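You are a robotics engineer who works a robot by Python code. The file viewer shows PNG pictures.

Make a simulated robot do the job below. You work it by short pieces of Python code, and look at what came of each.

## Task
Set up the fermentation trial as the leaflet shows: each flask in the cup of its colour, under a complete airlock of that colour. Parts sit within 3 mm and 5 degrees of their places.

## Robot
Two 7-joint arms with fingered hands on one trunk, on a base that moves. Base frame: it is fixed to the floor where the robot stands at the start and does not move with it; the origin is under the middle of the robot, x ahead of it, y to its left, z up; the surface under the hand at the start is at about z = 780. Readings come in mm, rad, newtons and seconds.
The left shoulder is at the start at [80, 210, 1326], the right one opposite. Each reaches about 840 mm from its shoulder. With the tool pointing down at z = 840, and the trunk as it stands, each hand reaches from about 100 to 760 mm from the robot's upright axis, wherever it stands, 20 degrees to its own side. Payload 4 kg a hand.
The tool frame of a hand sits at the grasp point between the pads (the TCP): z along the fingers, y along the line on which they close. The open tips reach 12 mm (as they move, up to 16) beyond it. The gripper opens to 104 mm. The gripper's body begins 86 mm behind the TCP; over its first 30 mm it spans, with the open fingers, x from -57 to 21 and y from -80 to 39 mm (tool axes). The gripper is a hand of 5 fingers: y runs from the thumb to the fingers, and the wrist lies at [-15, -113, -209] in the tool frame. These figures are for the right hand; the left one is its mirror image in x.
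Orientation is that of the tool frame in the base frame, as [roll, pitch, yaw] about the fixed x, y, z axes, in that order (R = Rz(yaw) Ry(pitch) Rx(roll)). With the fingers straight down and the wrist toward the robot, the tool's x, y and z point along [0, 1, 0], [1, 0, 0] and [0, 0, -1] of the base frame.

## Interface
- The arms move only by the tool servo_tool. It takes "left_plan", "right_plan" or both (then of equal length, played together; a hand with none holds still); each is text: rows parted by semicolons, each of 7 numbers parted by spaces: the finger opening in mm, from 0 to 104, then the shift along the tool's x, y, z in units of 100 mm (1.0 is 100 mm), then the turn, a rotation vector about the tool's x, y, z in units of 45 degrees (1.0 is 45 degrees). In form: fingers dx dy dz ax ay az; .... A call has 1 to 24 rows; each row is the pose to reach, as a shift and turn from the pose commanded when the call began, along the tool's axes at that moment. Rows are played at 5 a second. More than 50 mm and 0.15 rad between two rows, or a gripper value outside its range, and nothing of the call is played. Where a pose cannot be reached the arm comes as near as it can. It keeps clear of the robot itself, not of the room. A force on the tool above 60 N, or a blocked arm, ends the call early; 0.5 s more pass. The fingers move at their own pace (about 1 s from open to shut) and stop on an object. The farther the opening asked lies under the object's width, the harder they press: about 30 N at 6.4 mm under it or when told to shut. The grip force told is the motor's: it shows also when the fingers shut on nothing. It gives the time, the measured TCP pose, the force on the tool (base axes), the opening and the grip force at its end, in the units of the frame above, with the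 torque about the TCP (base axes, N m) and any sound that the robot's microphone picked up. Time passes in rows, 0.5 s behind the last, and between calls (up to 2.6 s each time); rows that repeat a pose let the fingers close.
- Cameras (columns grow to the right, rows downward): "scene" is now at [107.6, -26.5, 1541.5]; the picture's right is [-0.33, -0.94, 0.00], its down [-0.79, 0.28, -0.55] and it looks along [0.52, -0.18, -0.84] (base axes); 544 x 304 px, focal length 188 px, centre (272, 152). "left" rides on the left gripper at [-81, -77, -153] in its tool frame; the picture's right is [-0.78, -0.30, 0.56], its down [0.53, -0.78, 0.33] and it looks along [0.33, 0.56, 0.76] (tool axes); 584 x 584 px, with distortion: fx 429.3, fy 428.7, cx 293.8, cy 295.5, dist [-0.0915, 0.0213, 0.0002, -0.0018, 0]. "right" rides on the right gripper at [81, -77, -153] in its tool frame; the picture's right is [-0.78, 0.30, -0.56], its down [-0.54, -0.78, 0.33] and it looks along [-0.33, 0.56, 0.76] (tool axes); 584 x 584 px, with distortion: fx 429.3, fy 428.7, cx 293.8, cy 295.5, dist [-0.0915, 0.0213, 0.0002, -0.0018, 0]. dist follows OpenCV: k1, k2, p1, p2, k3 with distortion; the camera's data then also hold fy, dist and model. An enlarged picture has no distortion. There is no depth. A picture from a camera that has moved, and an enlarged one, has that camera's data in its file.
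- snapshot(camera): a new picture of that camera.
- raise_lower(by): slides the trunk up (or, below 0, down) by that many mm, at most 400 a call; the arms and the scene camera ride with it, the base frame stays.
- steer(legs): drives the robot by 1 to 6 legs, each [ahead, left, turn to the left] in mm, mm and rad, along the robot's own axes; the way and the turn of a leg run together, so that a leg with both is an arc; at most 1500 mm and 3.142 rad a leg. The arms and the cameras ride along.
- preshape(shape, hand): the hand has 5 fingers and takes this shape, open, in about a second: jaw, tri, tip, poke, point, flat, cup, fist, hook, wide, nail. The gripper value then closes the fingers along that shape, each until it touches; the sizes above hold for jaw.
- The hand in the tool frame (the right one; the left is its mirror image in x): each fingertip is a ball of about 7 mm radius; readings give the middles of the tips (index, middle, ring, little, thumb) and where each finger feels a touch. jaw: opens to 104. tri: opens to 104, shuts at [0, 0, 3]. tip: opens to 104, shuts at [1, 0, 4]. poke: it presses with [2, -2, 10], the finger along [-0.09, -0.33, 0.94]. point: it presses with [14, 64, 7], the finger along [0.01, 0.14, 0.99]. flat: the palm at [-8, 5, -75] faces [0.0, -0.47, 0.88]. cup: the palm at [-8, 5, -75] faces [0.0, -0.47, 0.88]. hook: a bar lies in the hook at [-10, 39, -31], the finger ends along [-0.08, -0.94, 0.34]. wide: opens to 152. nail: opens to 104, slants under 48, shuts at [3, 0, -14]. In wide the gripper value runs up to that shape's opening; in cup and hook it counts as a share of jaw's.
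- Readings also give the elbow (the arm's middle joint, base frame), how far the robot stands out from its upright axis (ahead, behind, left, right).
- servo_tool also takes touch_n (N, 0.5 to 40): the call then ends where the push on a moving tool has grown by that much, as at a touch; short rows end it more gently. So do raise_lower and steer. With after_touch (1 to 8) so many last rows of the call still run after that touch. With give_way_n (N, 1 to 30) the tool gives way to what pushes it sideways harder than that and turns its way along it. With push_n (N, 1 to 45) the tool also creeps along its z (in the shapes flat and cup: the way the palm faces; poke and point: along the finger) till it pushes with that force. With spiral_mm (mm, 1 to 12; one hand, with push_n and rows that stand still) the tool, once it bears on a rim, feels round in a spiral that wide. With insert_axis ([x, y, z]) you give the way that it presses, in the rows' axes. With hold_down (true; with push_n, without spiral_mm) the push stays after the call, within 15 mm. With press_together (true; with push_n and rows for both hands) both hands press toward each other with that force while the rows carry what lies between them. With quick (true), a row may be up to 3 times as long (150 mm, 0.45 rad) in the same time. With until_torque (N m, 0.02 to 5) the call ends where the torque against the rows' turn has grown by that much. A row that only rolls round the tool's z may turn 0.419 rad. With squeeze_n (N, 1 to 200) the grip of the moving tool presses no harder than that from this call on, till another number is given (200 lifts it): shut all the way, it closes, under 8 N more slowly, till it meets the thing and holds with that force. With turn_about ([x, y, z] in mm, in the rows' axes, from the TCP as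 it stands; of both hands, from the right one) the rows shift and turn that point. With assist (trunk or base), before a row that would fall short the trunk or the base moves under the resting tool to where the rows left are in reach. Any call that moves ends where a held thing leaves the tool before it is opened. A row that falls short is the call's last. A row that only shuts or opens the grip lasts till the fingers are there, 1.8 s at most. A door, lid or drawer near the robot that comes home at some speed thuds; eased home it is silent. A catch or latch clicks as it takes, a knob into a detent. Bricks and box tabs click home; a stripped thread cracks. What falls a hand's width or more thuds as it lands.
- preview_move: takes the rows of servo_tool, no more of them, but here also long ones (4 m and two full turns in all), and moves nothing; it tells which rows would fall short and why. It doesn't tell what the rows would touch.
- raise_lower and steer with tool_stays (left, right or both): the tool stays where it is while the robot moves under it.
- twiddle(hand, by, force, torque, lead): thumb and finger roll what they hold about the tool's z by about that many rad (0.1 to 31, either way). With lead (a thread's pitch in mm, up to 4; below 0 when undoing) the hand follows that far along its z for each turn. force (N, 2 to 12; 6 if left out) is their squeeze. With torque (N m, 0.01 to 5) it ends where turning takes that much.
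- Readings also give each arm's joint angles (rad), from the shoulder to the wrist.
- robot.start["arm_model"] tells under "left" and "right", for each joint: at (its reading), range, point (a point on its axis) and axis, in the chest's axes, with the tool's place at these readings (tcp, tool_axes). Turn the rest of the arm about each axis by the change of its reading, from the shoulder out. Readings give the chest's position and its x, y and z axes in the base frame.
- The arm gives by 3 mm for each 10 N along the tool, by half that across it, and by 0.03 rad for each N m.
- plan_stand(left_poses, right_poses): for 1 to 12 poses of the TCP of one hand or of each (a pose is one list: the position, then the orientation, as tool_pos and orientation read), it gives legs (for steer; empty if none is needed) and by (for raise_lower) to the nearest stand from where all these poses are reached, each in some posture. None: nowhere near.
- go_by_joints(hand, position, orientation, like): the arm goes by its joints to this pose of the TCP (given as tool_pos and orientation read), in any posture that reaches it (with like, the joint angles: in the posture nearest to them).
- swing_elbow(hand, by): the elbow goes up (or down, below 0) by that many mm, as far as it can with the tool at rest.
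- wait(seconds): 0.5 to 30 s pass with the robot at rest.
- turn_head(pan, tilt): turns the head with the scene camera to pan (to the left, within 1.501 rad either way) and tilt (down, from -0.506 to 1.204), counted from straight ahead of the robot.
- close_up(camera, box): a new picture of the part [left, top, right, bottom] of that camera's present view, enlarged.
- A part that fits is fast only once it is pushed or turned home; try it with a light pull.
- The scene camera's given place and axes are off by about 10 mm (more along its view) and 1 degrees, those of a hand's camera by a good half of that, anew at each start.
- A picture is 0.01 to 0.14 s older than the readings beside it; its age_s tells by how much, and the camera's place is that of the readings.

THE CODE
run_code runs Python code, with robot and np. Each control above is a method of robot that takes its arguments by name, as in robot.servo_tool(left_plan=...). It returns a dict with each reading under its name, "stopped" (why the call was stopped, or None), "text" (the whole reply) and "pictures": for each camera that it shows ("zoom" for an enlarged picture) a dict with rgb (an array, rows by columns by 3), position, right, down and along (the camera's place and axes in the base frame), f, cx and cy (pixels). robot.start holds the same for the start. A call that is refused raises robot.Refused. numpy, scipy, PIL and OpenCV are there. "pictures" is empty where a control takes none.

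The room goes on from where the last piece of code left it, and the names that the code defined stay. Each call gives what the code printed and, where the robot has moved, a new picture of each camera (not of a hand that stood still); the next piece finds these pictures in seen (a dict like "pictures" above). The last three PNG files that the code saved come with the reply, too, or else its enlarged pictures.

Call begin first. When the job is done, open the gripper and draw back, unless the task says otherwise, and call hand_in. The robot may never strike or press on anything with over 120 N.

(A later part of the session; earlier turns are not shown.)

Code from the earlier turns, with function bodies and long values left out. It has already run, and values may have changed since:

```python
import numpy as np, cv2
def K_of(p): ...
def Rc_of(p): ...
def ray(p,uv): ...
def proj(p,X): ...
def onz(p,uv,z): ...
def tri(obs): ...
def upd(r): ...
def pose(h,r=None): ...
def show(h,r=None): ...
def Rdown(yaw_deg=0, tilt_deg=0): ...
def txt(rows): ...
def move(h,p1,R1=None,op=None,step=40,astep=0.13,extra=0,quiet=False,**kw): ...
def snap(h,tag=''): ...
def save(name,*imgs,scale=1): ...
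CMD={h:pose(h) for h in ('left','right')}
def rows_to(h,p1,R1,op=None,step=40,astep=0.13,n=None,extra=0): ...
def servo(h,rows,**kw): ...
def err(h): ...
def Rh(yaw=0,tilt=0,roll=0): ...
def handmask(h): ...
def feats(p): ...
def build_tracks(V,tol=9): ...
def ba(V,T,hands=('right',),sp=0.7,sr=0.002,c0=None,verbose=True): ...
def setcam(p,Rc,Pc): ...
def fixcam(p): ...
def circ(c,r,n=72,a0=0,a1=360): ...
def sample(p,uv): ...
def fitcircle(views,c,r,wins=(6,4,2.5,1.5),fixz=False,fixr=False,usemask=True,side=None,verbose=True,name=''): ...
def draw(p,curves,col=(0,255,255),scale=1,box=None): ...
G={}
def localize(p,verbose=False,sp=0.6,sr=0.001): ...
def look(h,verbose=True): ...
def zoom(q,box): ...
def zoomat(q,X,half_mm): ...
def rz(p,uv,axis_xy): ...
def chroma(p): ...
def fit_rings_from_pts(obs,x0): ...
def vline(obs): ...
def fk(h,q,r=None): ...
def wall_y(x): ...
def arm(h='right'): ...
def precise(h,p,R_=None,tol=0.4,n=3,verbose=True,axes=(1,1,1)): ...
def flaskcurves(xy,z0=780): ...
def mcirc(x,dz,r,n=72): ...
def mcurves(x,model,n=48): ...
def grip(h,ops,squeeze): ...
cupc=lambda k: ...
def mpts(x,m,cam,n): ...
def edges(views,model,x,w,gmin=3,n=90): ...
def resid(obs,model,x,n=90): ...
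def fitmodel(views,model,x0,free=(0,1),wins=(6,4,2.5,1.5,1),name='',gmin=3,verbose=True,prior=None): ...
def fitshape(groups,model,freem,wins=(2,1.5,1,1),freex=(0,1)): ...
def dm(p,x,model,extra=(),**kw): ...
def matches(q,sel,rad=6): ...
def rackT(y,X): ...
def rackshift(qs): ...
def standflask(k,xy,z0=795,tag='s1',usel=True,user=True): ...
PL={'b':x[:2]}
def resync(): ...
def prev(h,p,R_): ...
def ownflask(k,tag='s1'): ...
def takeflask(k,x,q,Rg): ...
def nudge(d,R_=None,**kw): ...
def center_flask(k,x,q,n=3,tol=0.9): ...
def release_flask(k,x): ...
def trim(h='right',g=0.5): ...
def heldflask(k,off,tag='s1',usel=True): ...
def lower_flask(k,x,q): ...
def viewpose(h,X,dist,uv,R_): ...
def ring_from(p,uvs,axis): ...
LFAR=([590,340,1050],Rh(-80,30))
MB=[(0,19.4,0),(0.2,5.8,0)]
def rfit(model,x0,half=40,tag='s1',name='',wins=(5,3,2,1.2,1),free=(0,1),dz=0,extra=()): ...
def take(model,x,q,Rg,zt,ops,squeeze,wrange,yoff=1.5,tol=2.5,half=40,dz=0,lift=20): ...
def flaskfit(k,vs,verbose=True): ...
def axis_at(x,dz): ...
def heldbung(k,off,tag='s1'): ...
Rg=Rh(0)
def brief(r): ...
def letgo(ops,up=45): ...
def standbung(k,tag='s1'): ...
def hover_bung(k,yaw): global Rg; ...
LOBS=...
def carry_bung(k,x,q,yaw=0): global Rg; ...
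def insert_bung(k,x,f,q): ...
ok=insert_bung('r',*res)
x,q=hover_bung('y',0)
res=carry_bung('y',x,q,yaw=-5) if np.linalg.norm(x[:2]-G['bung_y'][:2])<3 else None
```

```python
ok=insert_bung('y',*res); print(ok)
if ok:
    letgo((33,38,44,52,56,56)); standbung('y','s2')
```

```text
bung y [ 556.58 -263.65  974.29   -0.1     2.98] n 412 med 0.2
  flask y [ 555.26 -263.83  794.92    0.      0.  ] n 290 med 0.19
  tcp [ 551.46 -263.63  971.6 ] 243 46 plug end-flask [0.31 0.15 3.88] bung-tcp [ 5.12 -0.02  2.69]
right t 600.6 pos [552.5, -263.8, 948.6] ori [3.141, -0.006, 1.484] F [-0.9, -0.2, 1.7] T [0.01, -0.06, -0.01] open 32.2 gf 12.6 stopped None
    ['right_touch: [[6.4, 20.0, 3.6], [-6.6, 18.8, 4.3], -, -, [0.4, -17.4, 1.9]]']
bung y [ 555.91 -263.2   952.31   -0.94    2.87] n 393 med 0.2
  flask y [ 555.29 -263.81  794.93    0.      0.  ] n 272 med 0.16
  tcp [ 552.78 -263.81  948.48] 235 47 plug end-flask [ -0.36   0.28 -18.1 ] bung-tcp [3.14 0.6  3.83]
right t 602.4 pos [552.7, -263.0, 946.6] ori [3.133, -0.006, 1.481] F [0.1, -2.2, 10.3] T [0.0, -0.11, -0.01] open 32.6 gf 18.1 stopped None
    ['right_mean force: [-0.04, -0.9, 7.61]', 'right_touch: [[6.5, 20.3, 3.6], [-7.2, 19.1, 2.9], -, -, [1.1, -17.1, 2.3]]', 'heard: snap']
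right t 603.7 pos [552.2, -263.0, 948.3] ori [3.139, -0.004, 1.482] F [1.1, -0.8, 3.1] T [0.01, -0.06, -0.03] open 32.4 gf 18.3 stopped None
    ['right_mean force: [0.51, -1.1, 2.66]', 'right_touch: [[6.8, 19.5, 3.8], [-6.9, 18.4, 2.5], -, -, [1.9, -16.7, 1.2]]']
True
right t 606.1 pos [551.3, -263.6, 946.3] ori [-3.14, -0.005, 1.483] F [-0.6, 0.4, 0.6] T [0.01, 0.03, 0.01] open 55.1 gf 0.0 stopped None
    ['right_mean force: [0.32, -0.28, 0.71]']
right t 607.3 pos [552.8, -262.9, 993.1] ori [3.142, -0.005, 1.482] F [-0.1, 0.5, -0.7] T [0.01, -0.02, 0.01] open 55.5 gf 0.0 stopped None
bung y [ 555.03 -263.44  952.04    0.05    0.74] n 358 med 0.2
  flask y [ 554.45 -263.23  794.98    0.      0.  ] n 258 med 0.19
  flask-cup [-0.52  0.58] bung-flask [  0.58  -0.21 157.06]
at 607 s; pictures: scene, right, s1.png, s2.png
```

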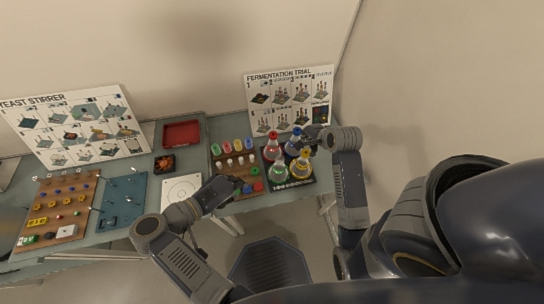

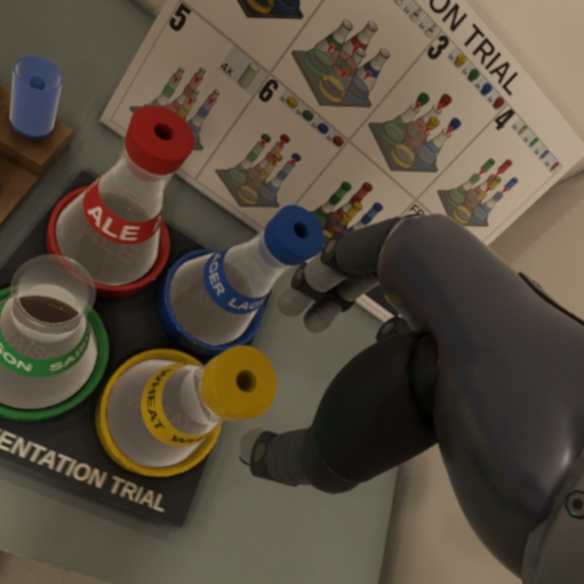

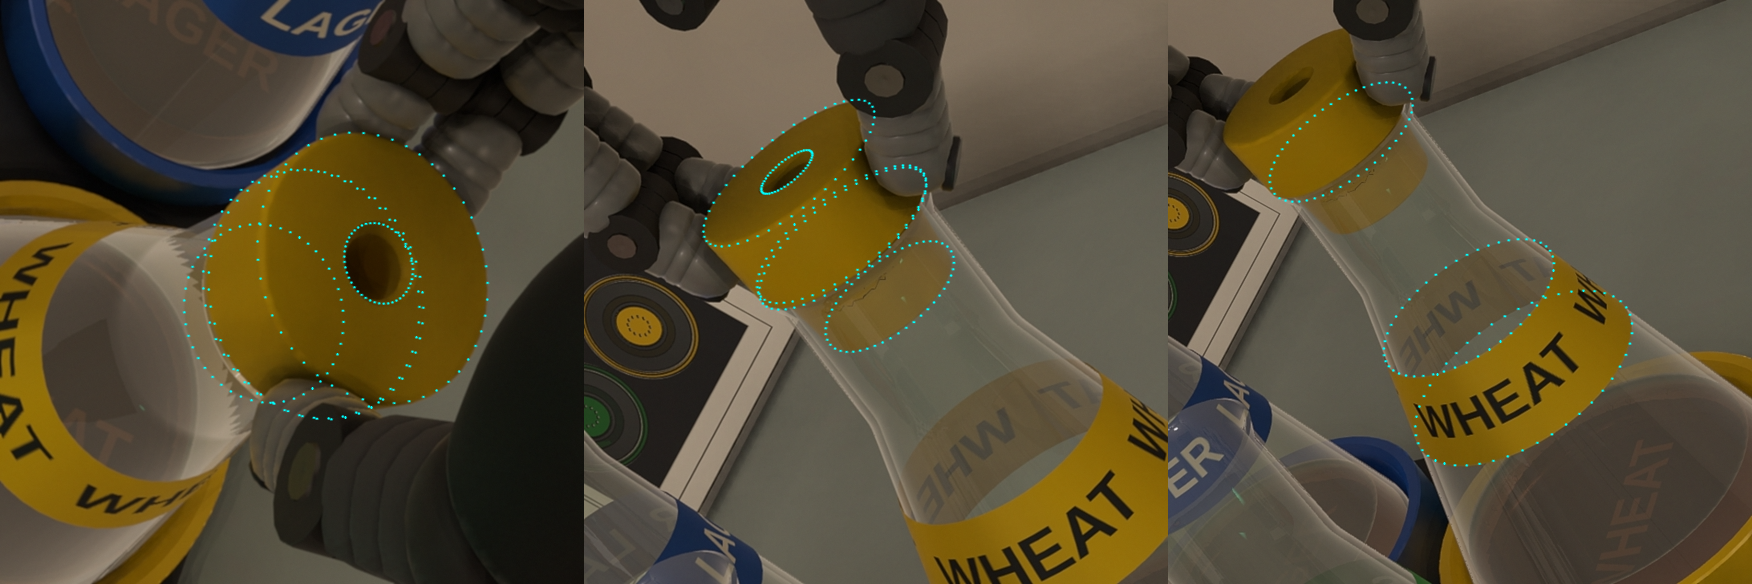

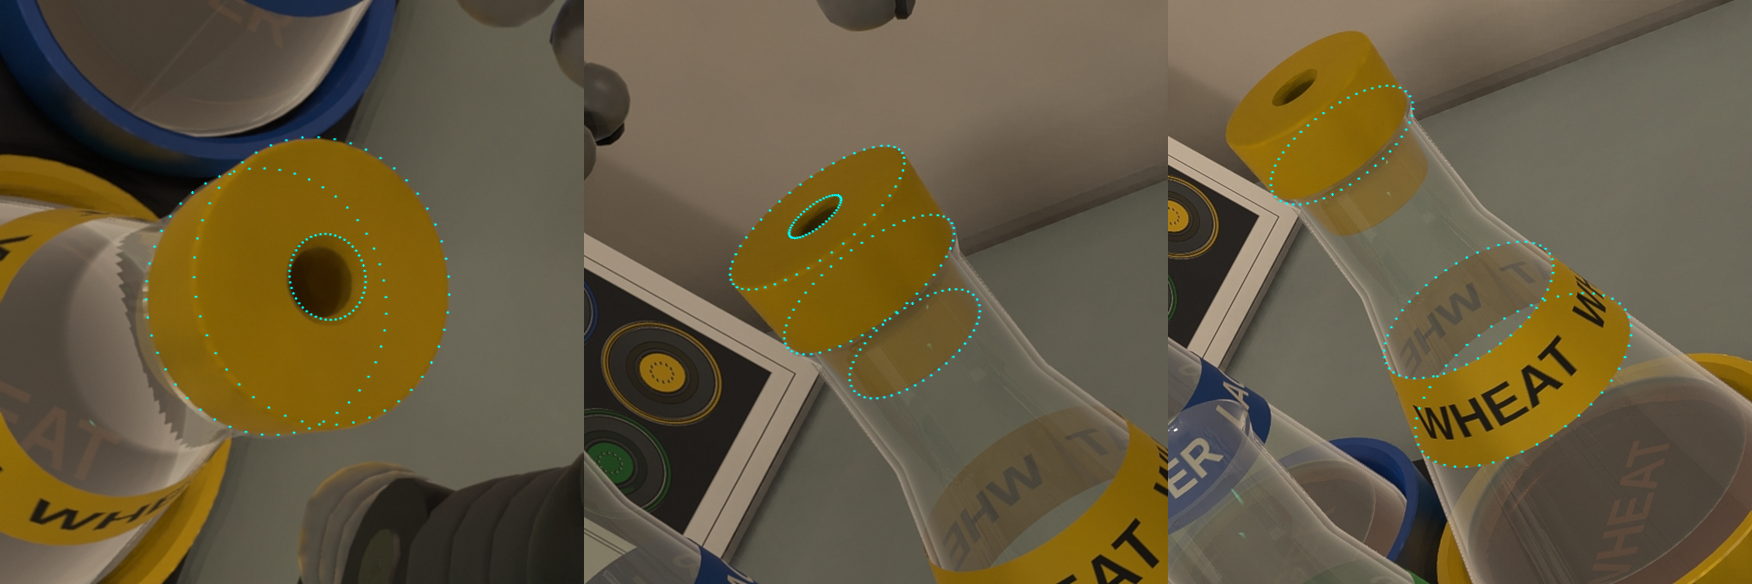

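```python
x,q=hover_bung('g',-14)
r=robot.close_up(camera='scene',box=[215,115,315,205]); save('s1',r['pictures']['zoom'],scale=2)
```

```text
right t 617.1 pos [593.9, -61.1, 853.2] ori [3.138, 0.002, 1.326] F [0.6, 0.2, 0.2] T [-0.03, 0.0, -0.04] open 55.5 gf 0.1 stopped None
right q [-0.86, 0.117, 0.358, 1.379, -0.541, -1.042, 0.909] elbow [ 214. -192. 1066.] wrist [ 477.  -47. 1061.] wall gap of joint centres 351 stands out [530.0, 270.0, 595.0, 299.0] chest z 1366.0
bung [595.28 -60.17 822.     0.     0.  ] n 153 med 0.35
  tcp [595.   -60.19 853.28] 72 part-tcp [  0.28   0.02 -31.28] moved [ 0.38 -0.54]
at 617 s; pictures: scene, right, left, s2.png, s1.png
```

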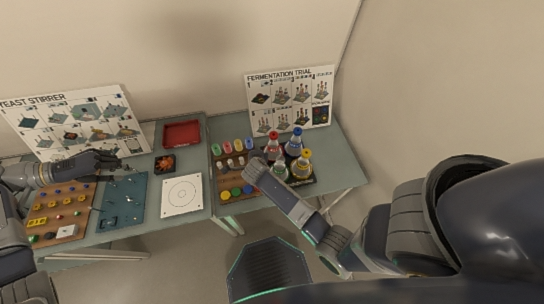

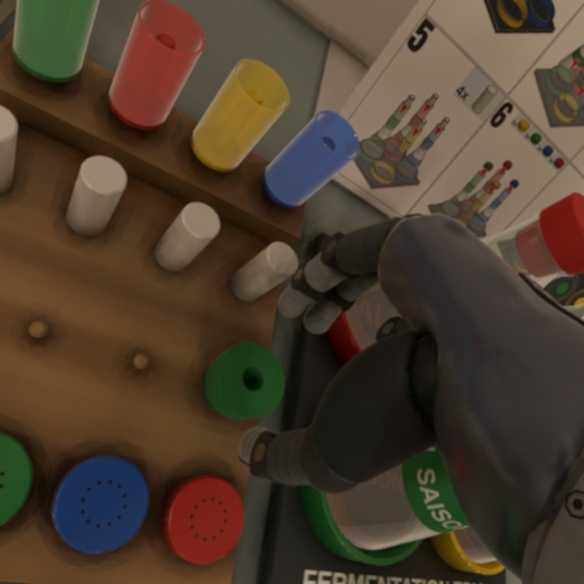

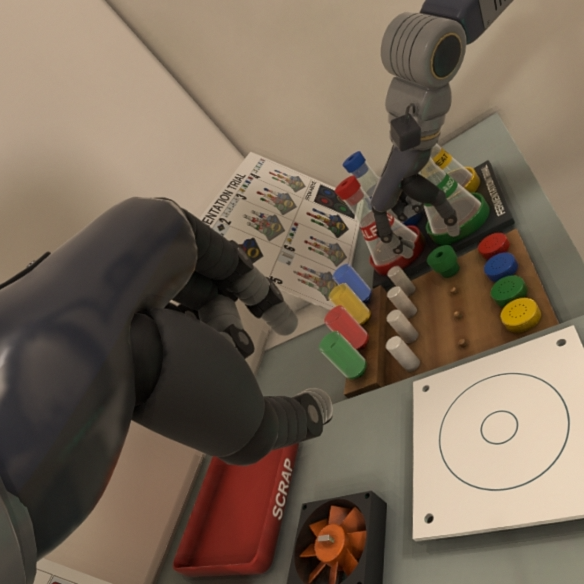

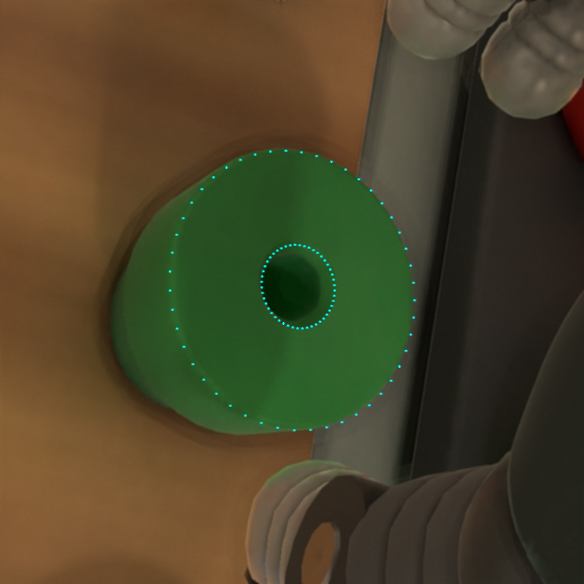

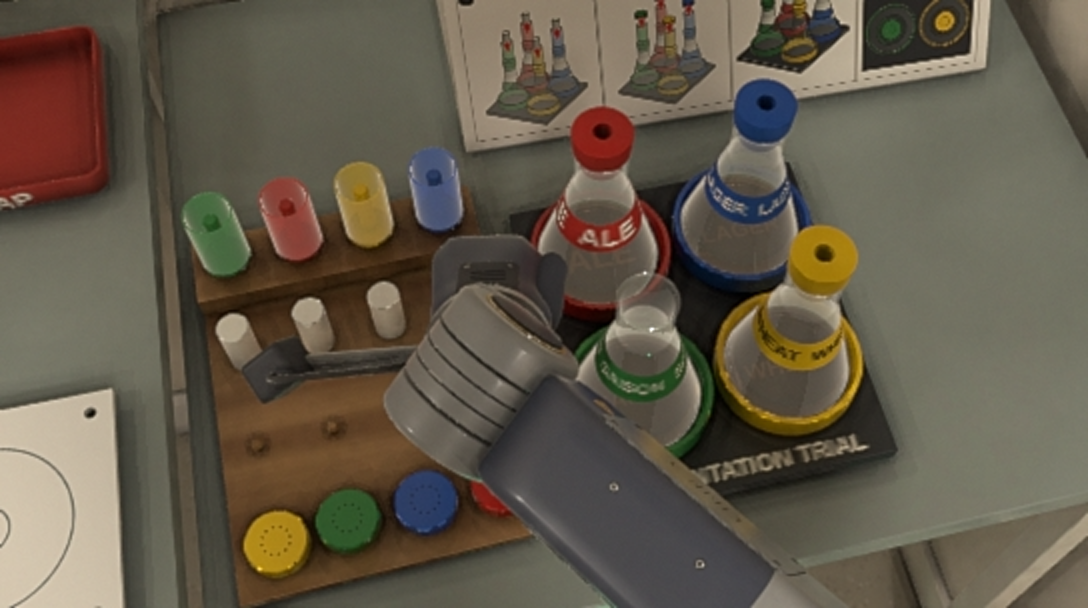

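```python
res=carry_bung('g',x,q,yaw=0)
if res:
    ok=insert_bung('g',*res); print(ok)
    if ok:
        letgo((33,38,44,52,56,56)); standbung('g','s2')
```

```text
right t 618.9 pos [592.5, -60.8, 817.4] ori [3.139, 0.002, 1.324] F [0.2, 0.3, 0.0] T [0.01, -0.03, 0.0] open 55.5 gf 0.0 stopped None
at grip [595.42 -60.2  822.     0.     0.  ] n 155 med 0.26
  tcp [593.03 -60.26 817.57] 47 part-tcp [2.39 0.06 4.43] moved [ 0.14 -0.03]
right t 621.2 pos [593.7, -61.8, 816.7] ori [3.138, 0.002, 1.326] F [0.2, 0.6, 1.0] T [-0.01, -0.03, 0.0] open 30.7 gf 18.4 stopped None
[[9.0, 24.2, 4.4], [-9.7, 23.9, 4.0], [-25.3, -5.9, -63.6], [-35.7, -6.2, -69.8], [-0.3, -21.8, 3.1]] [('right_touch', [[6.5, 19.6, 4.1], [-6.9, 19.0, 3.3], None, None, [0.6, -16.2, 2.8]])]
right t 622.5 pos [592.4, -60.8, 836.9] ori [3.139, 0.002, 1.326] F [0.0, -1.0, 0.0] T [-0.01, -0.04, -0.01] open 30.6 gf 17.8 stopped None
[0.15, -0.63, -0.31] [[6.9, 20.8, 4.2], [-6.7, 19.9, 3.6], None, None, [0.0, -16.5, 2.6]]
right t 626.6 pos [558.8, -159.9, 975.2] ori [-3.141, 0.003, 1.568] F [-0.2, 0.3, -0.6] T [0.02, -0.01, -0.01] open 29.6 gf 17.8 stopped None
right q [-0.721, -0.08, 0.539, 1.97, -0.084, -1.264, 0.194] elbow [ 171. -229. 1069.] wrist [ 443. -174. 1185.] wall gap of joint centres 328 stands out [518.0, 270.0, 594.0, 300.0] chest z 1366.2
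bung g [ 562.07 -159.71  979.1    -1.4     0.61] n 421 med 0.2
  flask g [ 561.92 -159.77  794.88    0.      0.  ] n 294 med 0.1
  tcp [ 559.41 -159.29  975.62] 241 8 plug end-flask [-0.05 -0.42  8.73] bung-tcp [ 2.66 -0.42  3.47]
bung g [ 562.61 -160.28  972.67   -1.52    0.67] n 421 med 0.21
  flask g [ 561.95 -159.67  795.04    0.      0.  ] n 294 med 0.09
  tcp [ 560.82 -160.02  968.97] 236 12 plug end-flask [ 0.43 -1.13  2.14] bung-tcp [ 1.79 -0.26  3.71]
bung g [ 561.79 -159.7   974.23   -1.32    0.56] n 422 med 0.2
  flask g [ 561.92 -159.67  795.12    0.      0.  ] n 289 med 0.01
  tcp [ 560.79 -160.16  969.36] 250 12 plug end-flask [-0.32 -0.48  3.61] bung-tcp [1.   0.46 4.87]
right t 632.5 pos [560.3, -160.6, 947.8] ori [3.141, 0.003, 1.57] F [-0.6, 0.7, 1.0] T [0.03, -0.03, -0.01] open 30.9 gf 18.4 stopped None
    ['right_touch: [[6.5, 19.6, 4.1], [-5.7, 18.7, 3.0], -, -, [0.3, -17.3, 2.9]]']
bung g [ 562.23 -160.72  952.26    0.28    0.86] n 415 med 0.14
  flask g [ 561.87 -159.72  795.05    0.      0.  ] n 274 med 0.1
  tcp [ 561.1  -159.62  948.04] 205 12 plug end-flask [  0.06  -0.9  -18.29] bung-tcp [ 1.13 -1.09  4.22]
right t 634.2 pos [559.8, -159.8, 946.8] ori [3.136, 0.0, 1.569] F [-0.2, -0.3, 10.4] T [-0.01, -0.02, -0.03] open 31.1 gf 18.3 stopped None
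    ['right_mean force: [-0.5, -0.53, 8.4]', 'right_touch: [[7.4, 20.0, 3.3], [-6.2, 18.6, 3.4], -, -, [-0.6, -16.6, 2.1]]', 'heard: snap']
right t 635.5 pos [558.4, -160.0, 947.7] ori [-3.141, -0.001, 1.568] F [-0.4, 0.0, 1.7] T [-0.01, -0.06, -0.05] open 30.9 gf 18.1 stopped None
    ['right_mean force: [0.19, 0.41, 1.98]', 'right_touch: [[7.3, 19.9, 3.4], [-5.4, 19.6, 3.4], -, -, [0.0, -16.8, 2.3]]']
True
right t 637.7 pos [558.3, -160.0, 947.2] ori [-3.14, -0.001, 1.568] F [-0.1, 0.6, 0.2] T [0.0, 0.03, 0.0] open 54.7 gf 0.0 stopped None
    ['right_mean force: [0.04, 0.2, 0.68]']
right t 638.9 pos [557.7, -160.1, 993.7] ori [-3.14, -0.001, 1.568] F [0.0, 0.0, 0.2] T [0.0, 0.02, -0.02] open 54.9 gf 0.1 stopped None
bung g [ 562.38 -160.12  952.38    0.01    0.04] n 366 med 0.18
  flask g [ 562.04 -159.71  795.04    0.      0.  ] n 245 med 0.01
  flask-cup [0.77 0.23] bung-flask [  0.33  -0.4  157.33]
at 639 s; pictures: scene, right, left, s1.png, s2.png
```

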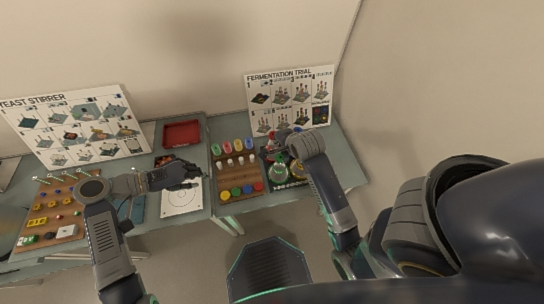

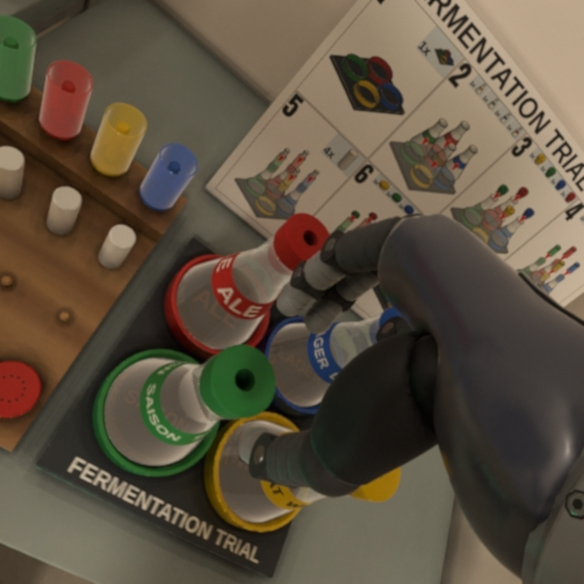

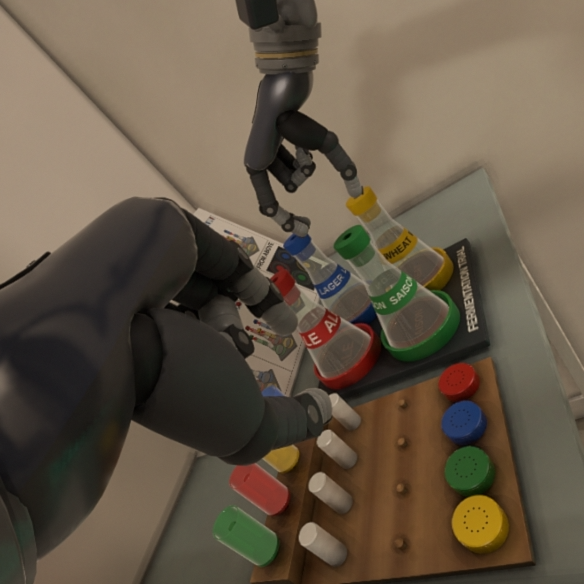

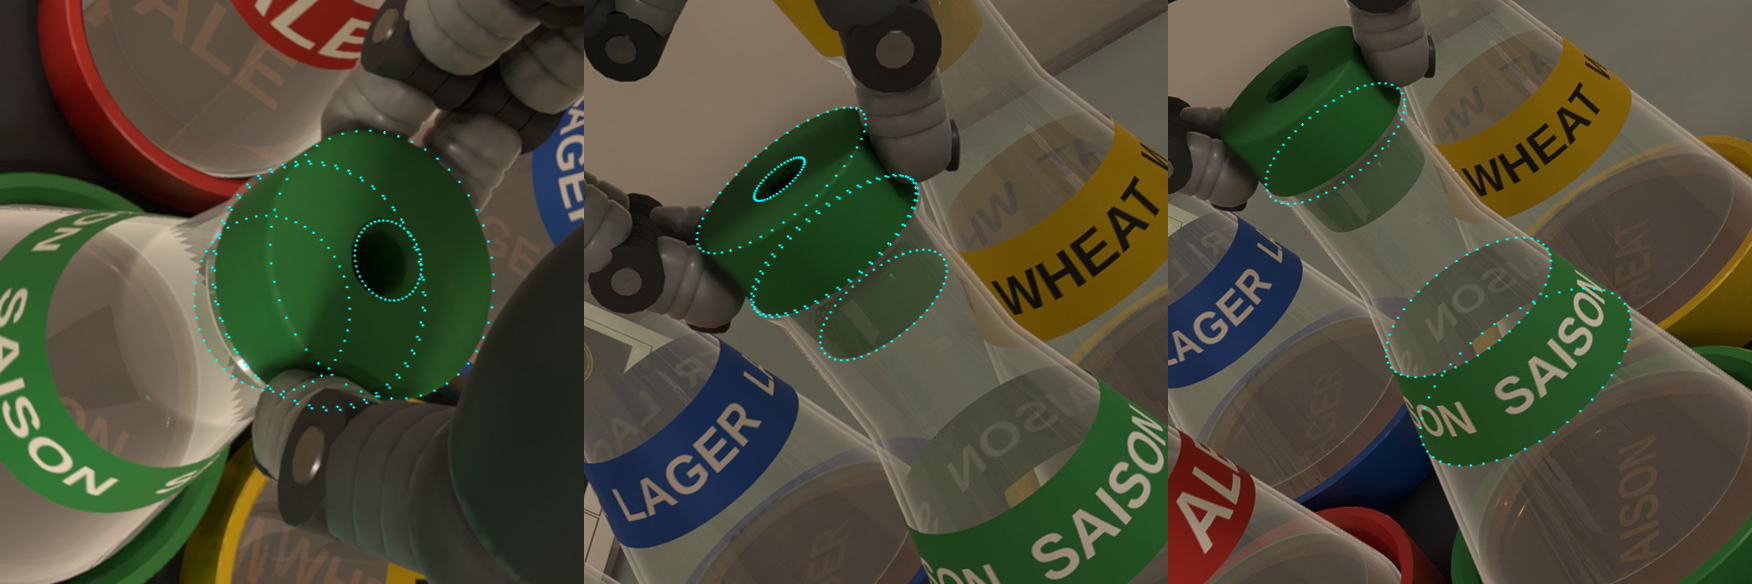

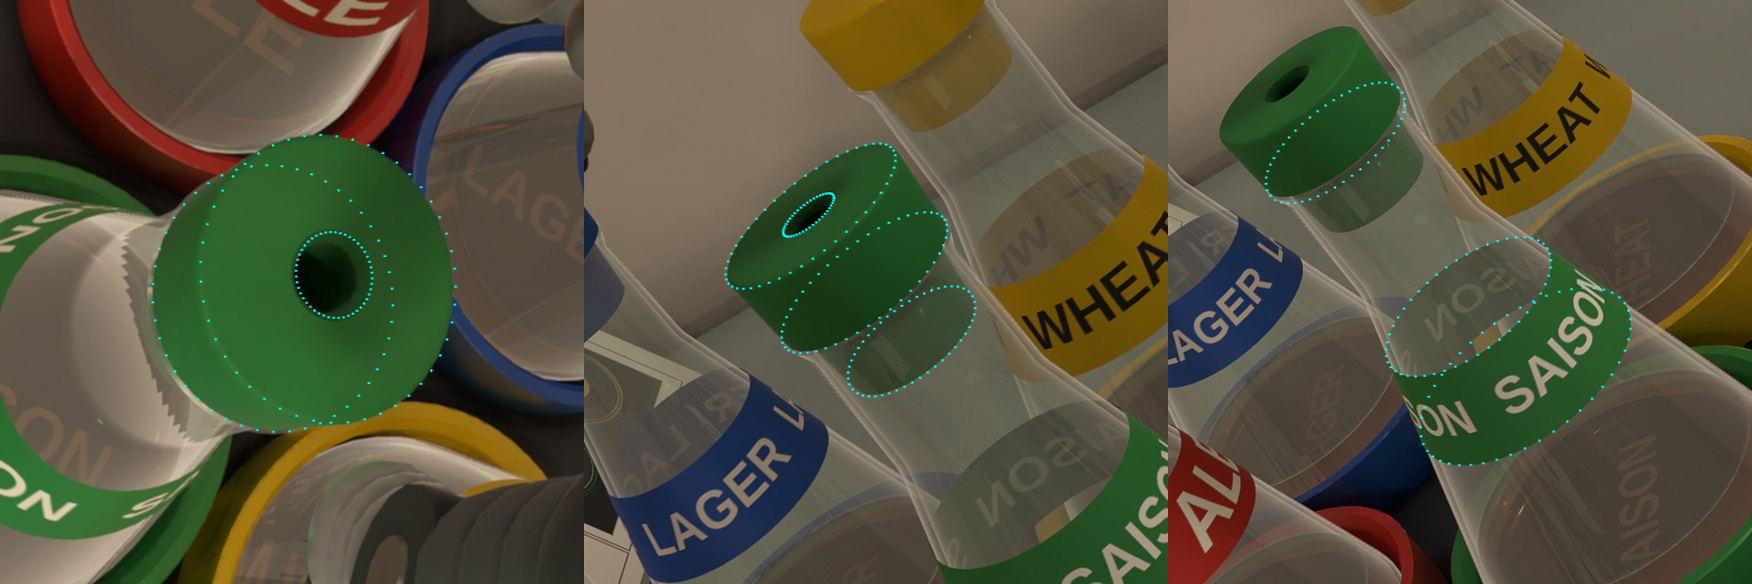

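```python
BODY0={k:np.array([732.6-(85.3-y)*0.0375,y,875]) for k,y in zip('gryb',(85.3,35.3,-14.6,-64.6))}
move('left',*LFAR,quiet=True)
Rg=Rh(0); c=BODY0['g']
move('right',[CMD['right'][0][0],CMD['right'][0][1],1010],None,op=52,quiet=True)
move('right',[c[0]-1.7,c[1],1000],Rg,quiet=True); trim(g=0.3)
move('right',[c[0]-1.7,c[1],905],Rg,step=20,extra=1); arm()
move('left',[650,310,960],Rh(-80,32),extra=1)
q=look('right'); ql=look('left')
a=zoomat(q,c-[0,0,25],50); b=zoomat(ql,c-[0,0,35],55)
save('s1',a,b,scale=1.5)
```

```text
right t 645.2 pos [730.2, 85.8, 903.6] ori [-3.136, 0.003, 1.579] F [-0.7, -0.7, -0.3] T [0.0, -0.02, -0.03] open 51.0 gf 0.1 stopped None
right q [-0.721, 0.773, 0.316, 0.679, -0.611, -0.89, 0.675] elbow [ 352.  -74. 1138.] wrist [ 614.   71. 1115.] wall gap of joint centres 352 stands out [667.0, 270.0, 598.0, 299.0] chest z 1366.3
left t 647.3 pos [650.8, 308.7, 959.7] ori [2.582, -0.001, 0.18] F [0.4, 0.7, 0.4] T [-0.02, 0.03, -0.02] open 29.9 gf 0.1 stopped None
loc right 0 med None d [0. 0. 0. 0. 0. 0.] tp [730.3  86.1 903.6]
loc left 9 med 0.58 d [-0.34  0.05 -0.56  0.34  0.31 -0.14] tp [650.46 308.75 959.14]
at 647 s; pictures: scene, right, left, s1.png
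```

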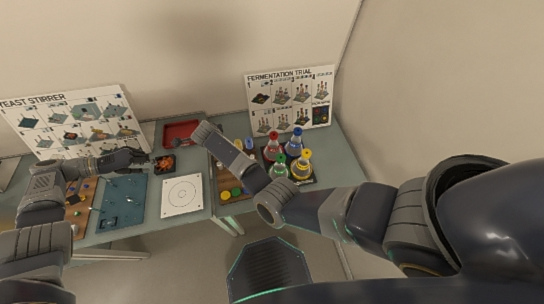

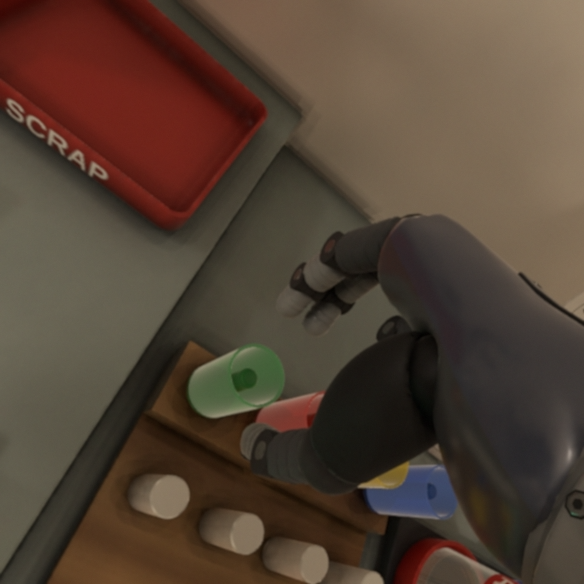

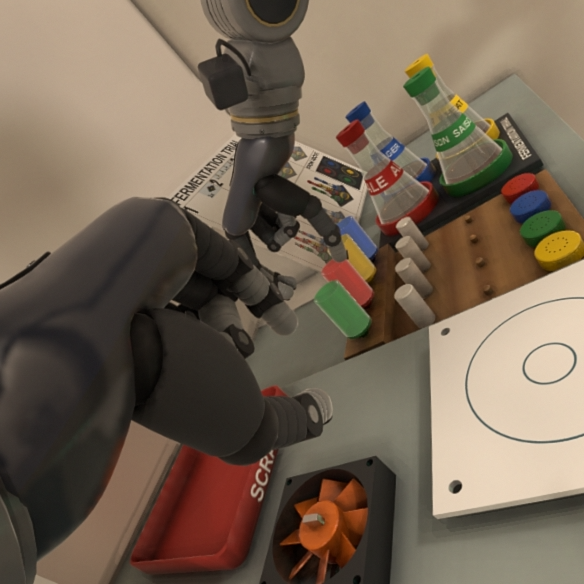

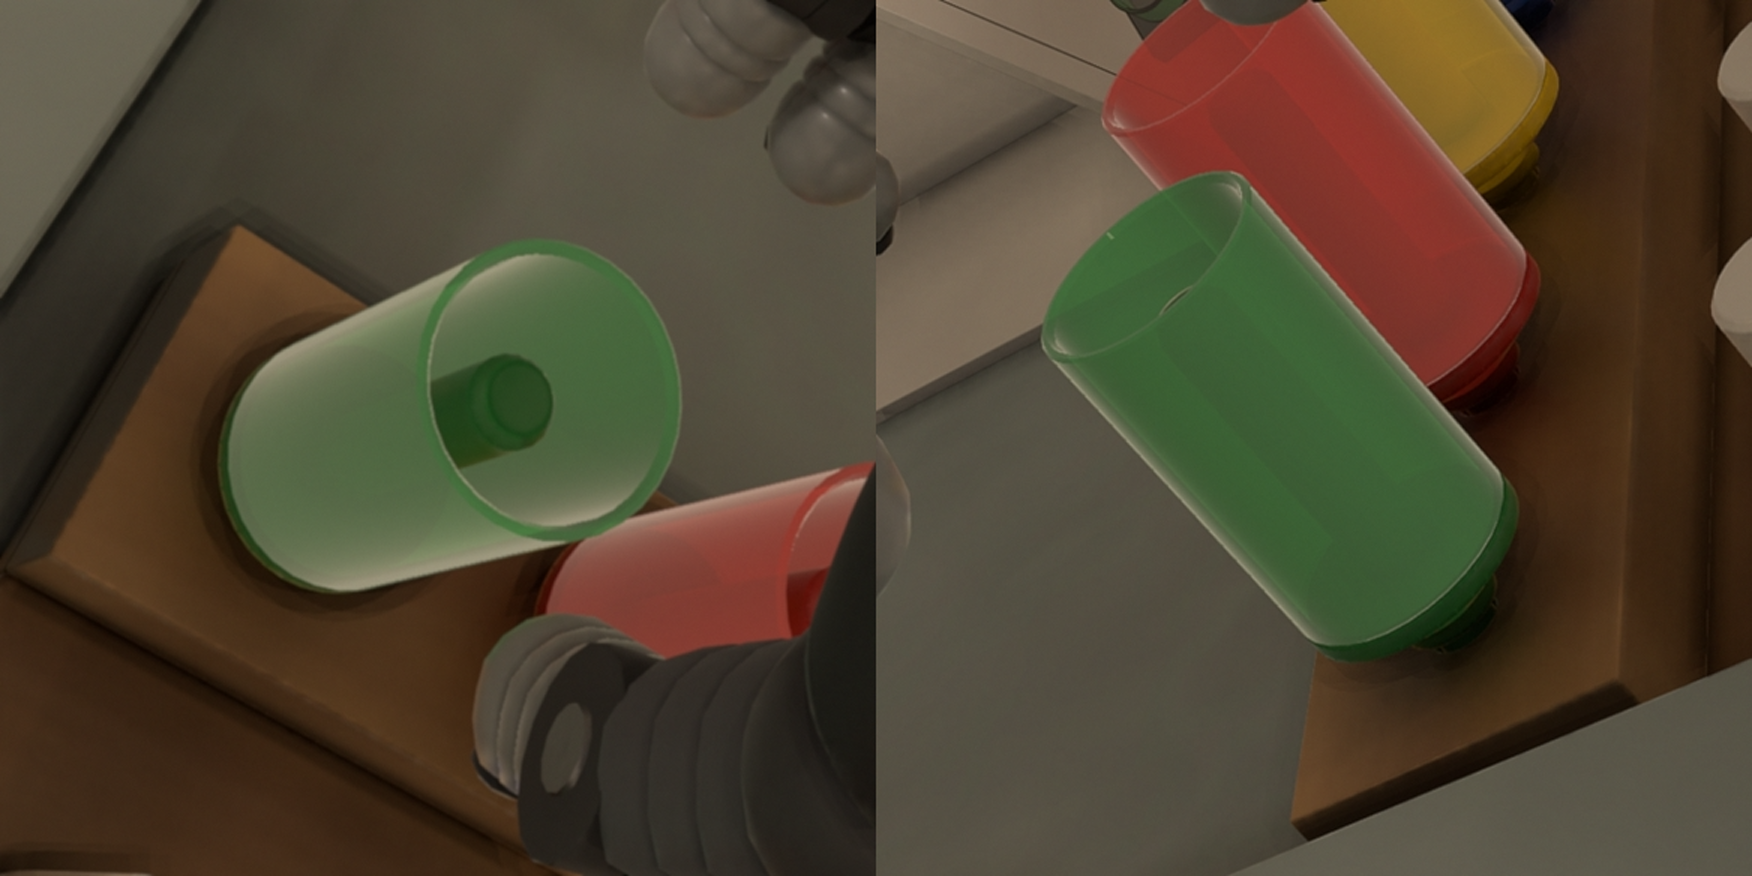

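```python
x=fitmodel([a,b],[(0,16,1)],c,free=(0,1,2),wins=(5,3,2,1),name='top')
sc=1/1.5
print('wall bottom',ring_from(b,np.array([(1503,480),(1497,535),(1455,590),(1390,632),(1330,644)])*sc-[584,0],x[:2]))
print('disc bottom',ring_from(b,np.array([(1518,510),(1505,560),(1460,612),(1400,648),(1350,661)])*sc-[584,0],x[:2]))
print('collar',ring_from(b,np.array([(1495,595),(1485,620),(1460,642),(1435,648)])*sc-[584,0],x[:2]))
print('pipe top',ring_from(a,np.array([(510,354),(540,370),(552,400),(540,432)])*sc,x[:2]))
print('inner',ring_from(a,np.array([(530,254),(620,290),(668,400),(640,495),(560,526),(460,470),(428,370),(460,282)])*sc,x[:2]))
print('block',onz(b,np.array([1620,683])*sc-[584,0],800),tri([(b,np.array([1620,683])*sc-[584,0]),(a,np.array([52,553])*sc)]))
MBO,xs=fitshape([([a,b],x)],[(0,16,1),(0,14.6,1),(-57,16,-1),(-60,16,-1)],[(0,1),(1,1),(2,0),(3,0),(3,1)],wins=(1.5,1,0.8),freex=(0,1,2))
save('s1',dm(a,xs[0],MBO,scale=1.5),dm(b,xs[0],MBO,scale=1.5))
```

```text
top [735.11  83.03 872.02   0.     0.  ] n 84 med 0.09
wall bottom (array([782.8,  50.6]), array([ 9.3, -2.9, -8.4, -4.3,  6.3]))
disc bottom (array([774. ,  58.4]), array([ 6.7, -3.1, -6.9, -2.5,  5.7]))
collar (array([804.2,   5.7]), array([ 0.1,  0. , -0. , -0.2]))
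pipe top (array([861. ,   5.4]), array([ 0.5,  0.3, -0. , -0.7]))
inner (array([870.7,  15.2]), array([ 0.2, -0.2, -0.2,  0.3, -0.5, -0.5,  0.1,  0.8]))
block [712.59 105.8  800.  ] (array([711.1 , 109.19, 802.43]), [np.float64(0.2), np.float64(0.2)])
[[0.0, 16.72, 1.0], [0.0, 16.71, 1.0], [-54.18, 16.0, -1.0], [-57.25, 16.22, -1.0]] [array([734.52,  84.04, 872.1 ])] med 0.0892516860654176
at 647 s; pictures: s1.png
```

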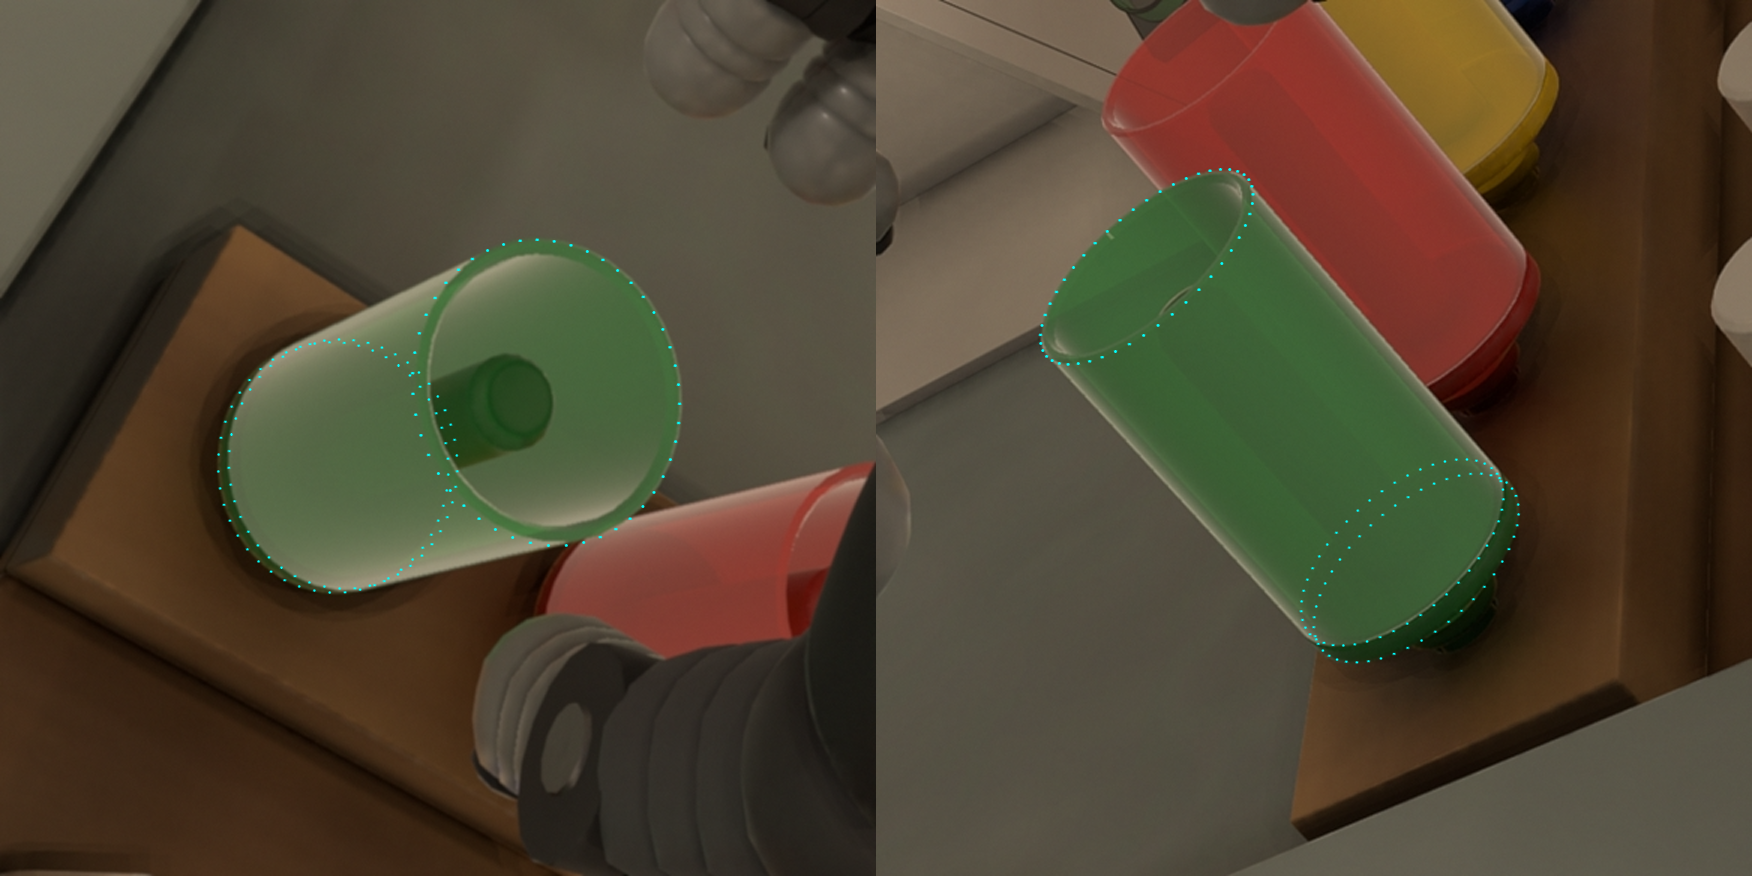

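```python
MBO=[(0,16.4,1),(-54.2,16.1,-1),(-57.3,16.2,-1)]
x,q=rfit(MBO,xs[0],name='body',dz=-25,half=48,wins=(3,2,1))
res=take(MBO,x,q,Rg,842,[46,42,38,34,20,0,0,0],18,(20,32),yoff=2,half=48,dz=-25,lift=0)
if res:
    r=nudge([0,0,36],step=3,extra=1,touch_n=6); brief(r)
    if not r['stopped']:
        nudge([0,0,45],step=15,extra=1)
        q=look('right'); ql=look('left'); c=q['tp']+[2,0,30]
        a=zoomat(q,c-[0,0,35],55); b=zoomat(ql,c-[0,0,45],58)
        save('s2',a,b,scale=1.5)
```

```text
body [734.6  83.9 872.1   0.    0. ] n 116 med 0.38
  tcp [730.3  86.1 903.6] 0 part-tcp [  4.3  -2.2 -31.5] moved [ 0.08 -0.14]
right t 650.6 pos [732.2, 84.3, 840.3] ori [-3.136, 0.005, 1.579] F [0.2, -1.0, 0.0] T [0.02, -0.01, -0.01] open 51.0 gf 0.0 stopped None
at grip [734.11  83.15 872.1    0.     0.  ] n 88 med 0.32
  tcp [732.2  84.3 840.3] 0 part-tcp [ 1.91 -1.15 31.8 ] moved [-0.49 -0.75]
right t 651.4 pos [731.8, 82.6, 842.1] ori [-3.136, 0.005, 1.58] F [0.1, 0.2, -0.6] T [-0.01, 0.01, -0.03] open 51.0 gf 0.1 stopped None
at grip [735.    83.85 872.1    0.     0.  ] n 95 med 0.26
  tcp [731.8  82.6 842.1] 0 part-tcp [ 3.2   1.25 30.  ] moved [0.89 0.7 ]
right t 653.9 pos [731.5, 82.4, 841.6] ori [-3.136, 0.005, 1.58] F [0.5, 0.3, 0.3] T [-0.01, 0.0, 0.0] open 26.1 gf 12.4 stopped None
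[[9.3, 21.0, 4.5], [-9.3, 17.0, 3.4], [-24.4, -7.7, -61.0], [-36.0, -6.9, -66.9], [-0.2, -20.2, 2.9]] [('right_touch', [[9.1, 17.2, 3.8], [-5.9, 13.3, 3.1], None, None, [-0.2, -14.8, 3.0]])]
right t 657.0 pos [733.3, 83.6, 878.4] ori [-3.137, 0.003, 1.58] F [0.6, -0.3, -0.3] T [0.03, 0.03, 0.04] open 25.4 gf 12.4 stopped None
    ['right_touch: [[8.5, 16.0, 4.8], [-5.6, 13.2, 3.1], -, -, [0.6, -15.1, 2.2]]']
right t 658.5 pos [733.0, 82.3, 922.7] ori [-3.136, 0.005, 1.58] F [0.6, 0.6, 1.0] T [0.0, -0.01, 0.01] open 25.4 gf 12.5 stopped None
loc right 0 med None d [0. 0. 0. 0. 0. 0.] tp [733.   82.3 922.7]
loc left 6 med None d [0. 0. 0. 0. 0. 0.] tp [651.5 308.8 960.7]
at 658 s; pictures: scene, right, s1.png, s2.png
```

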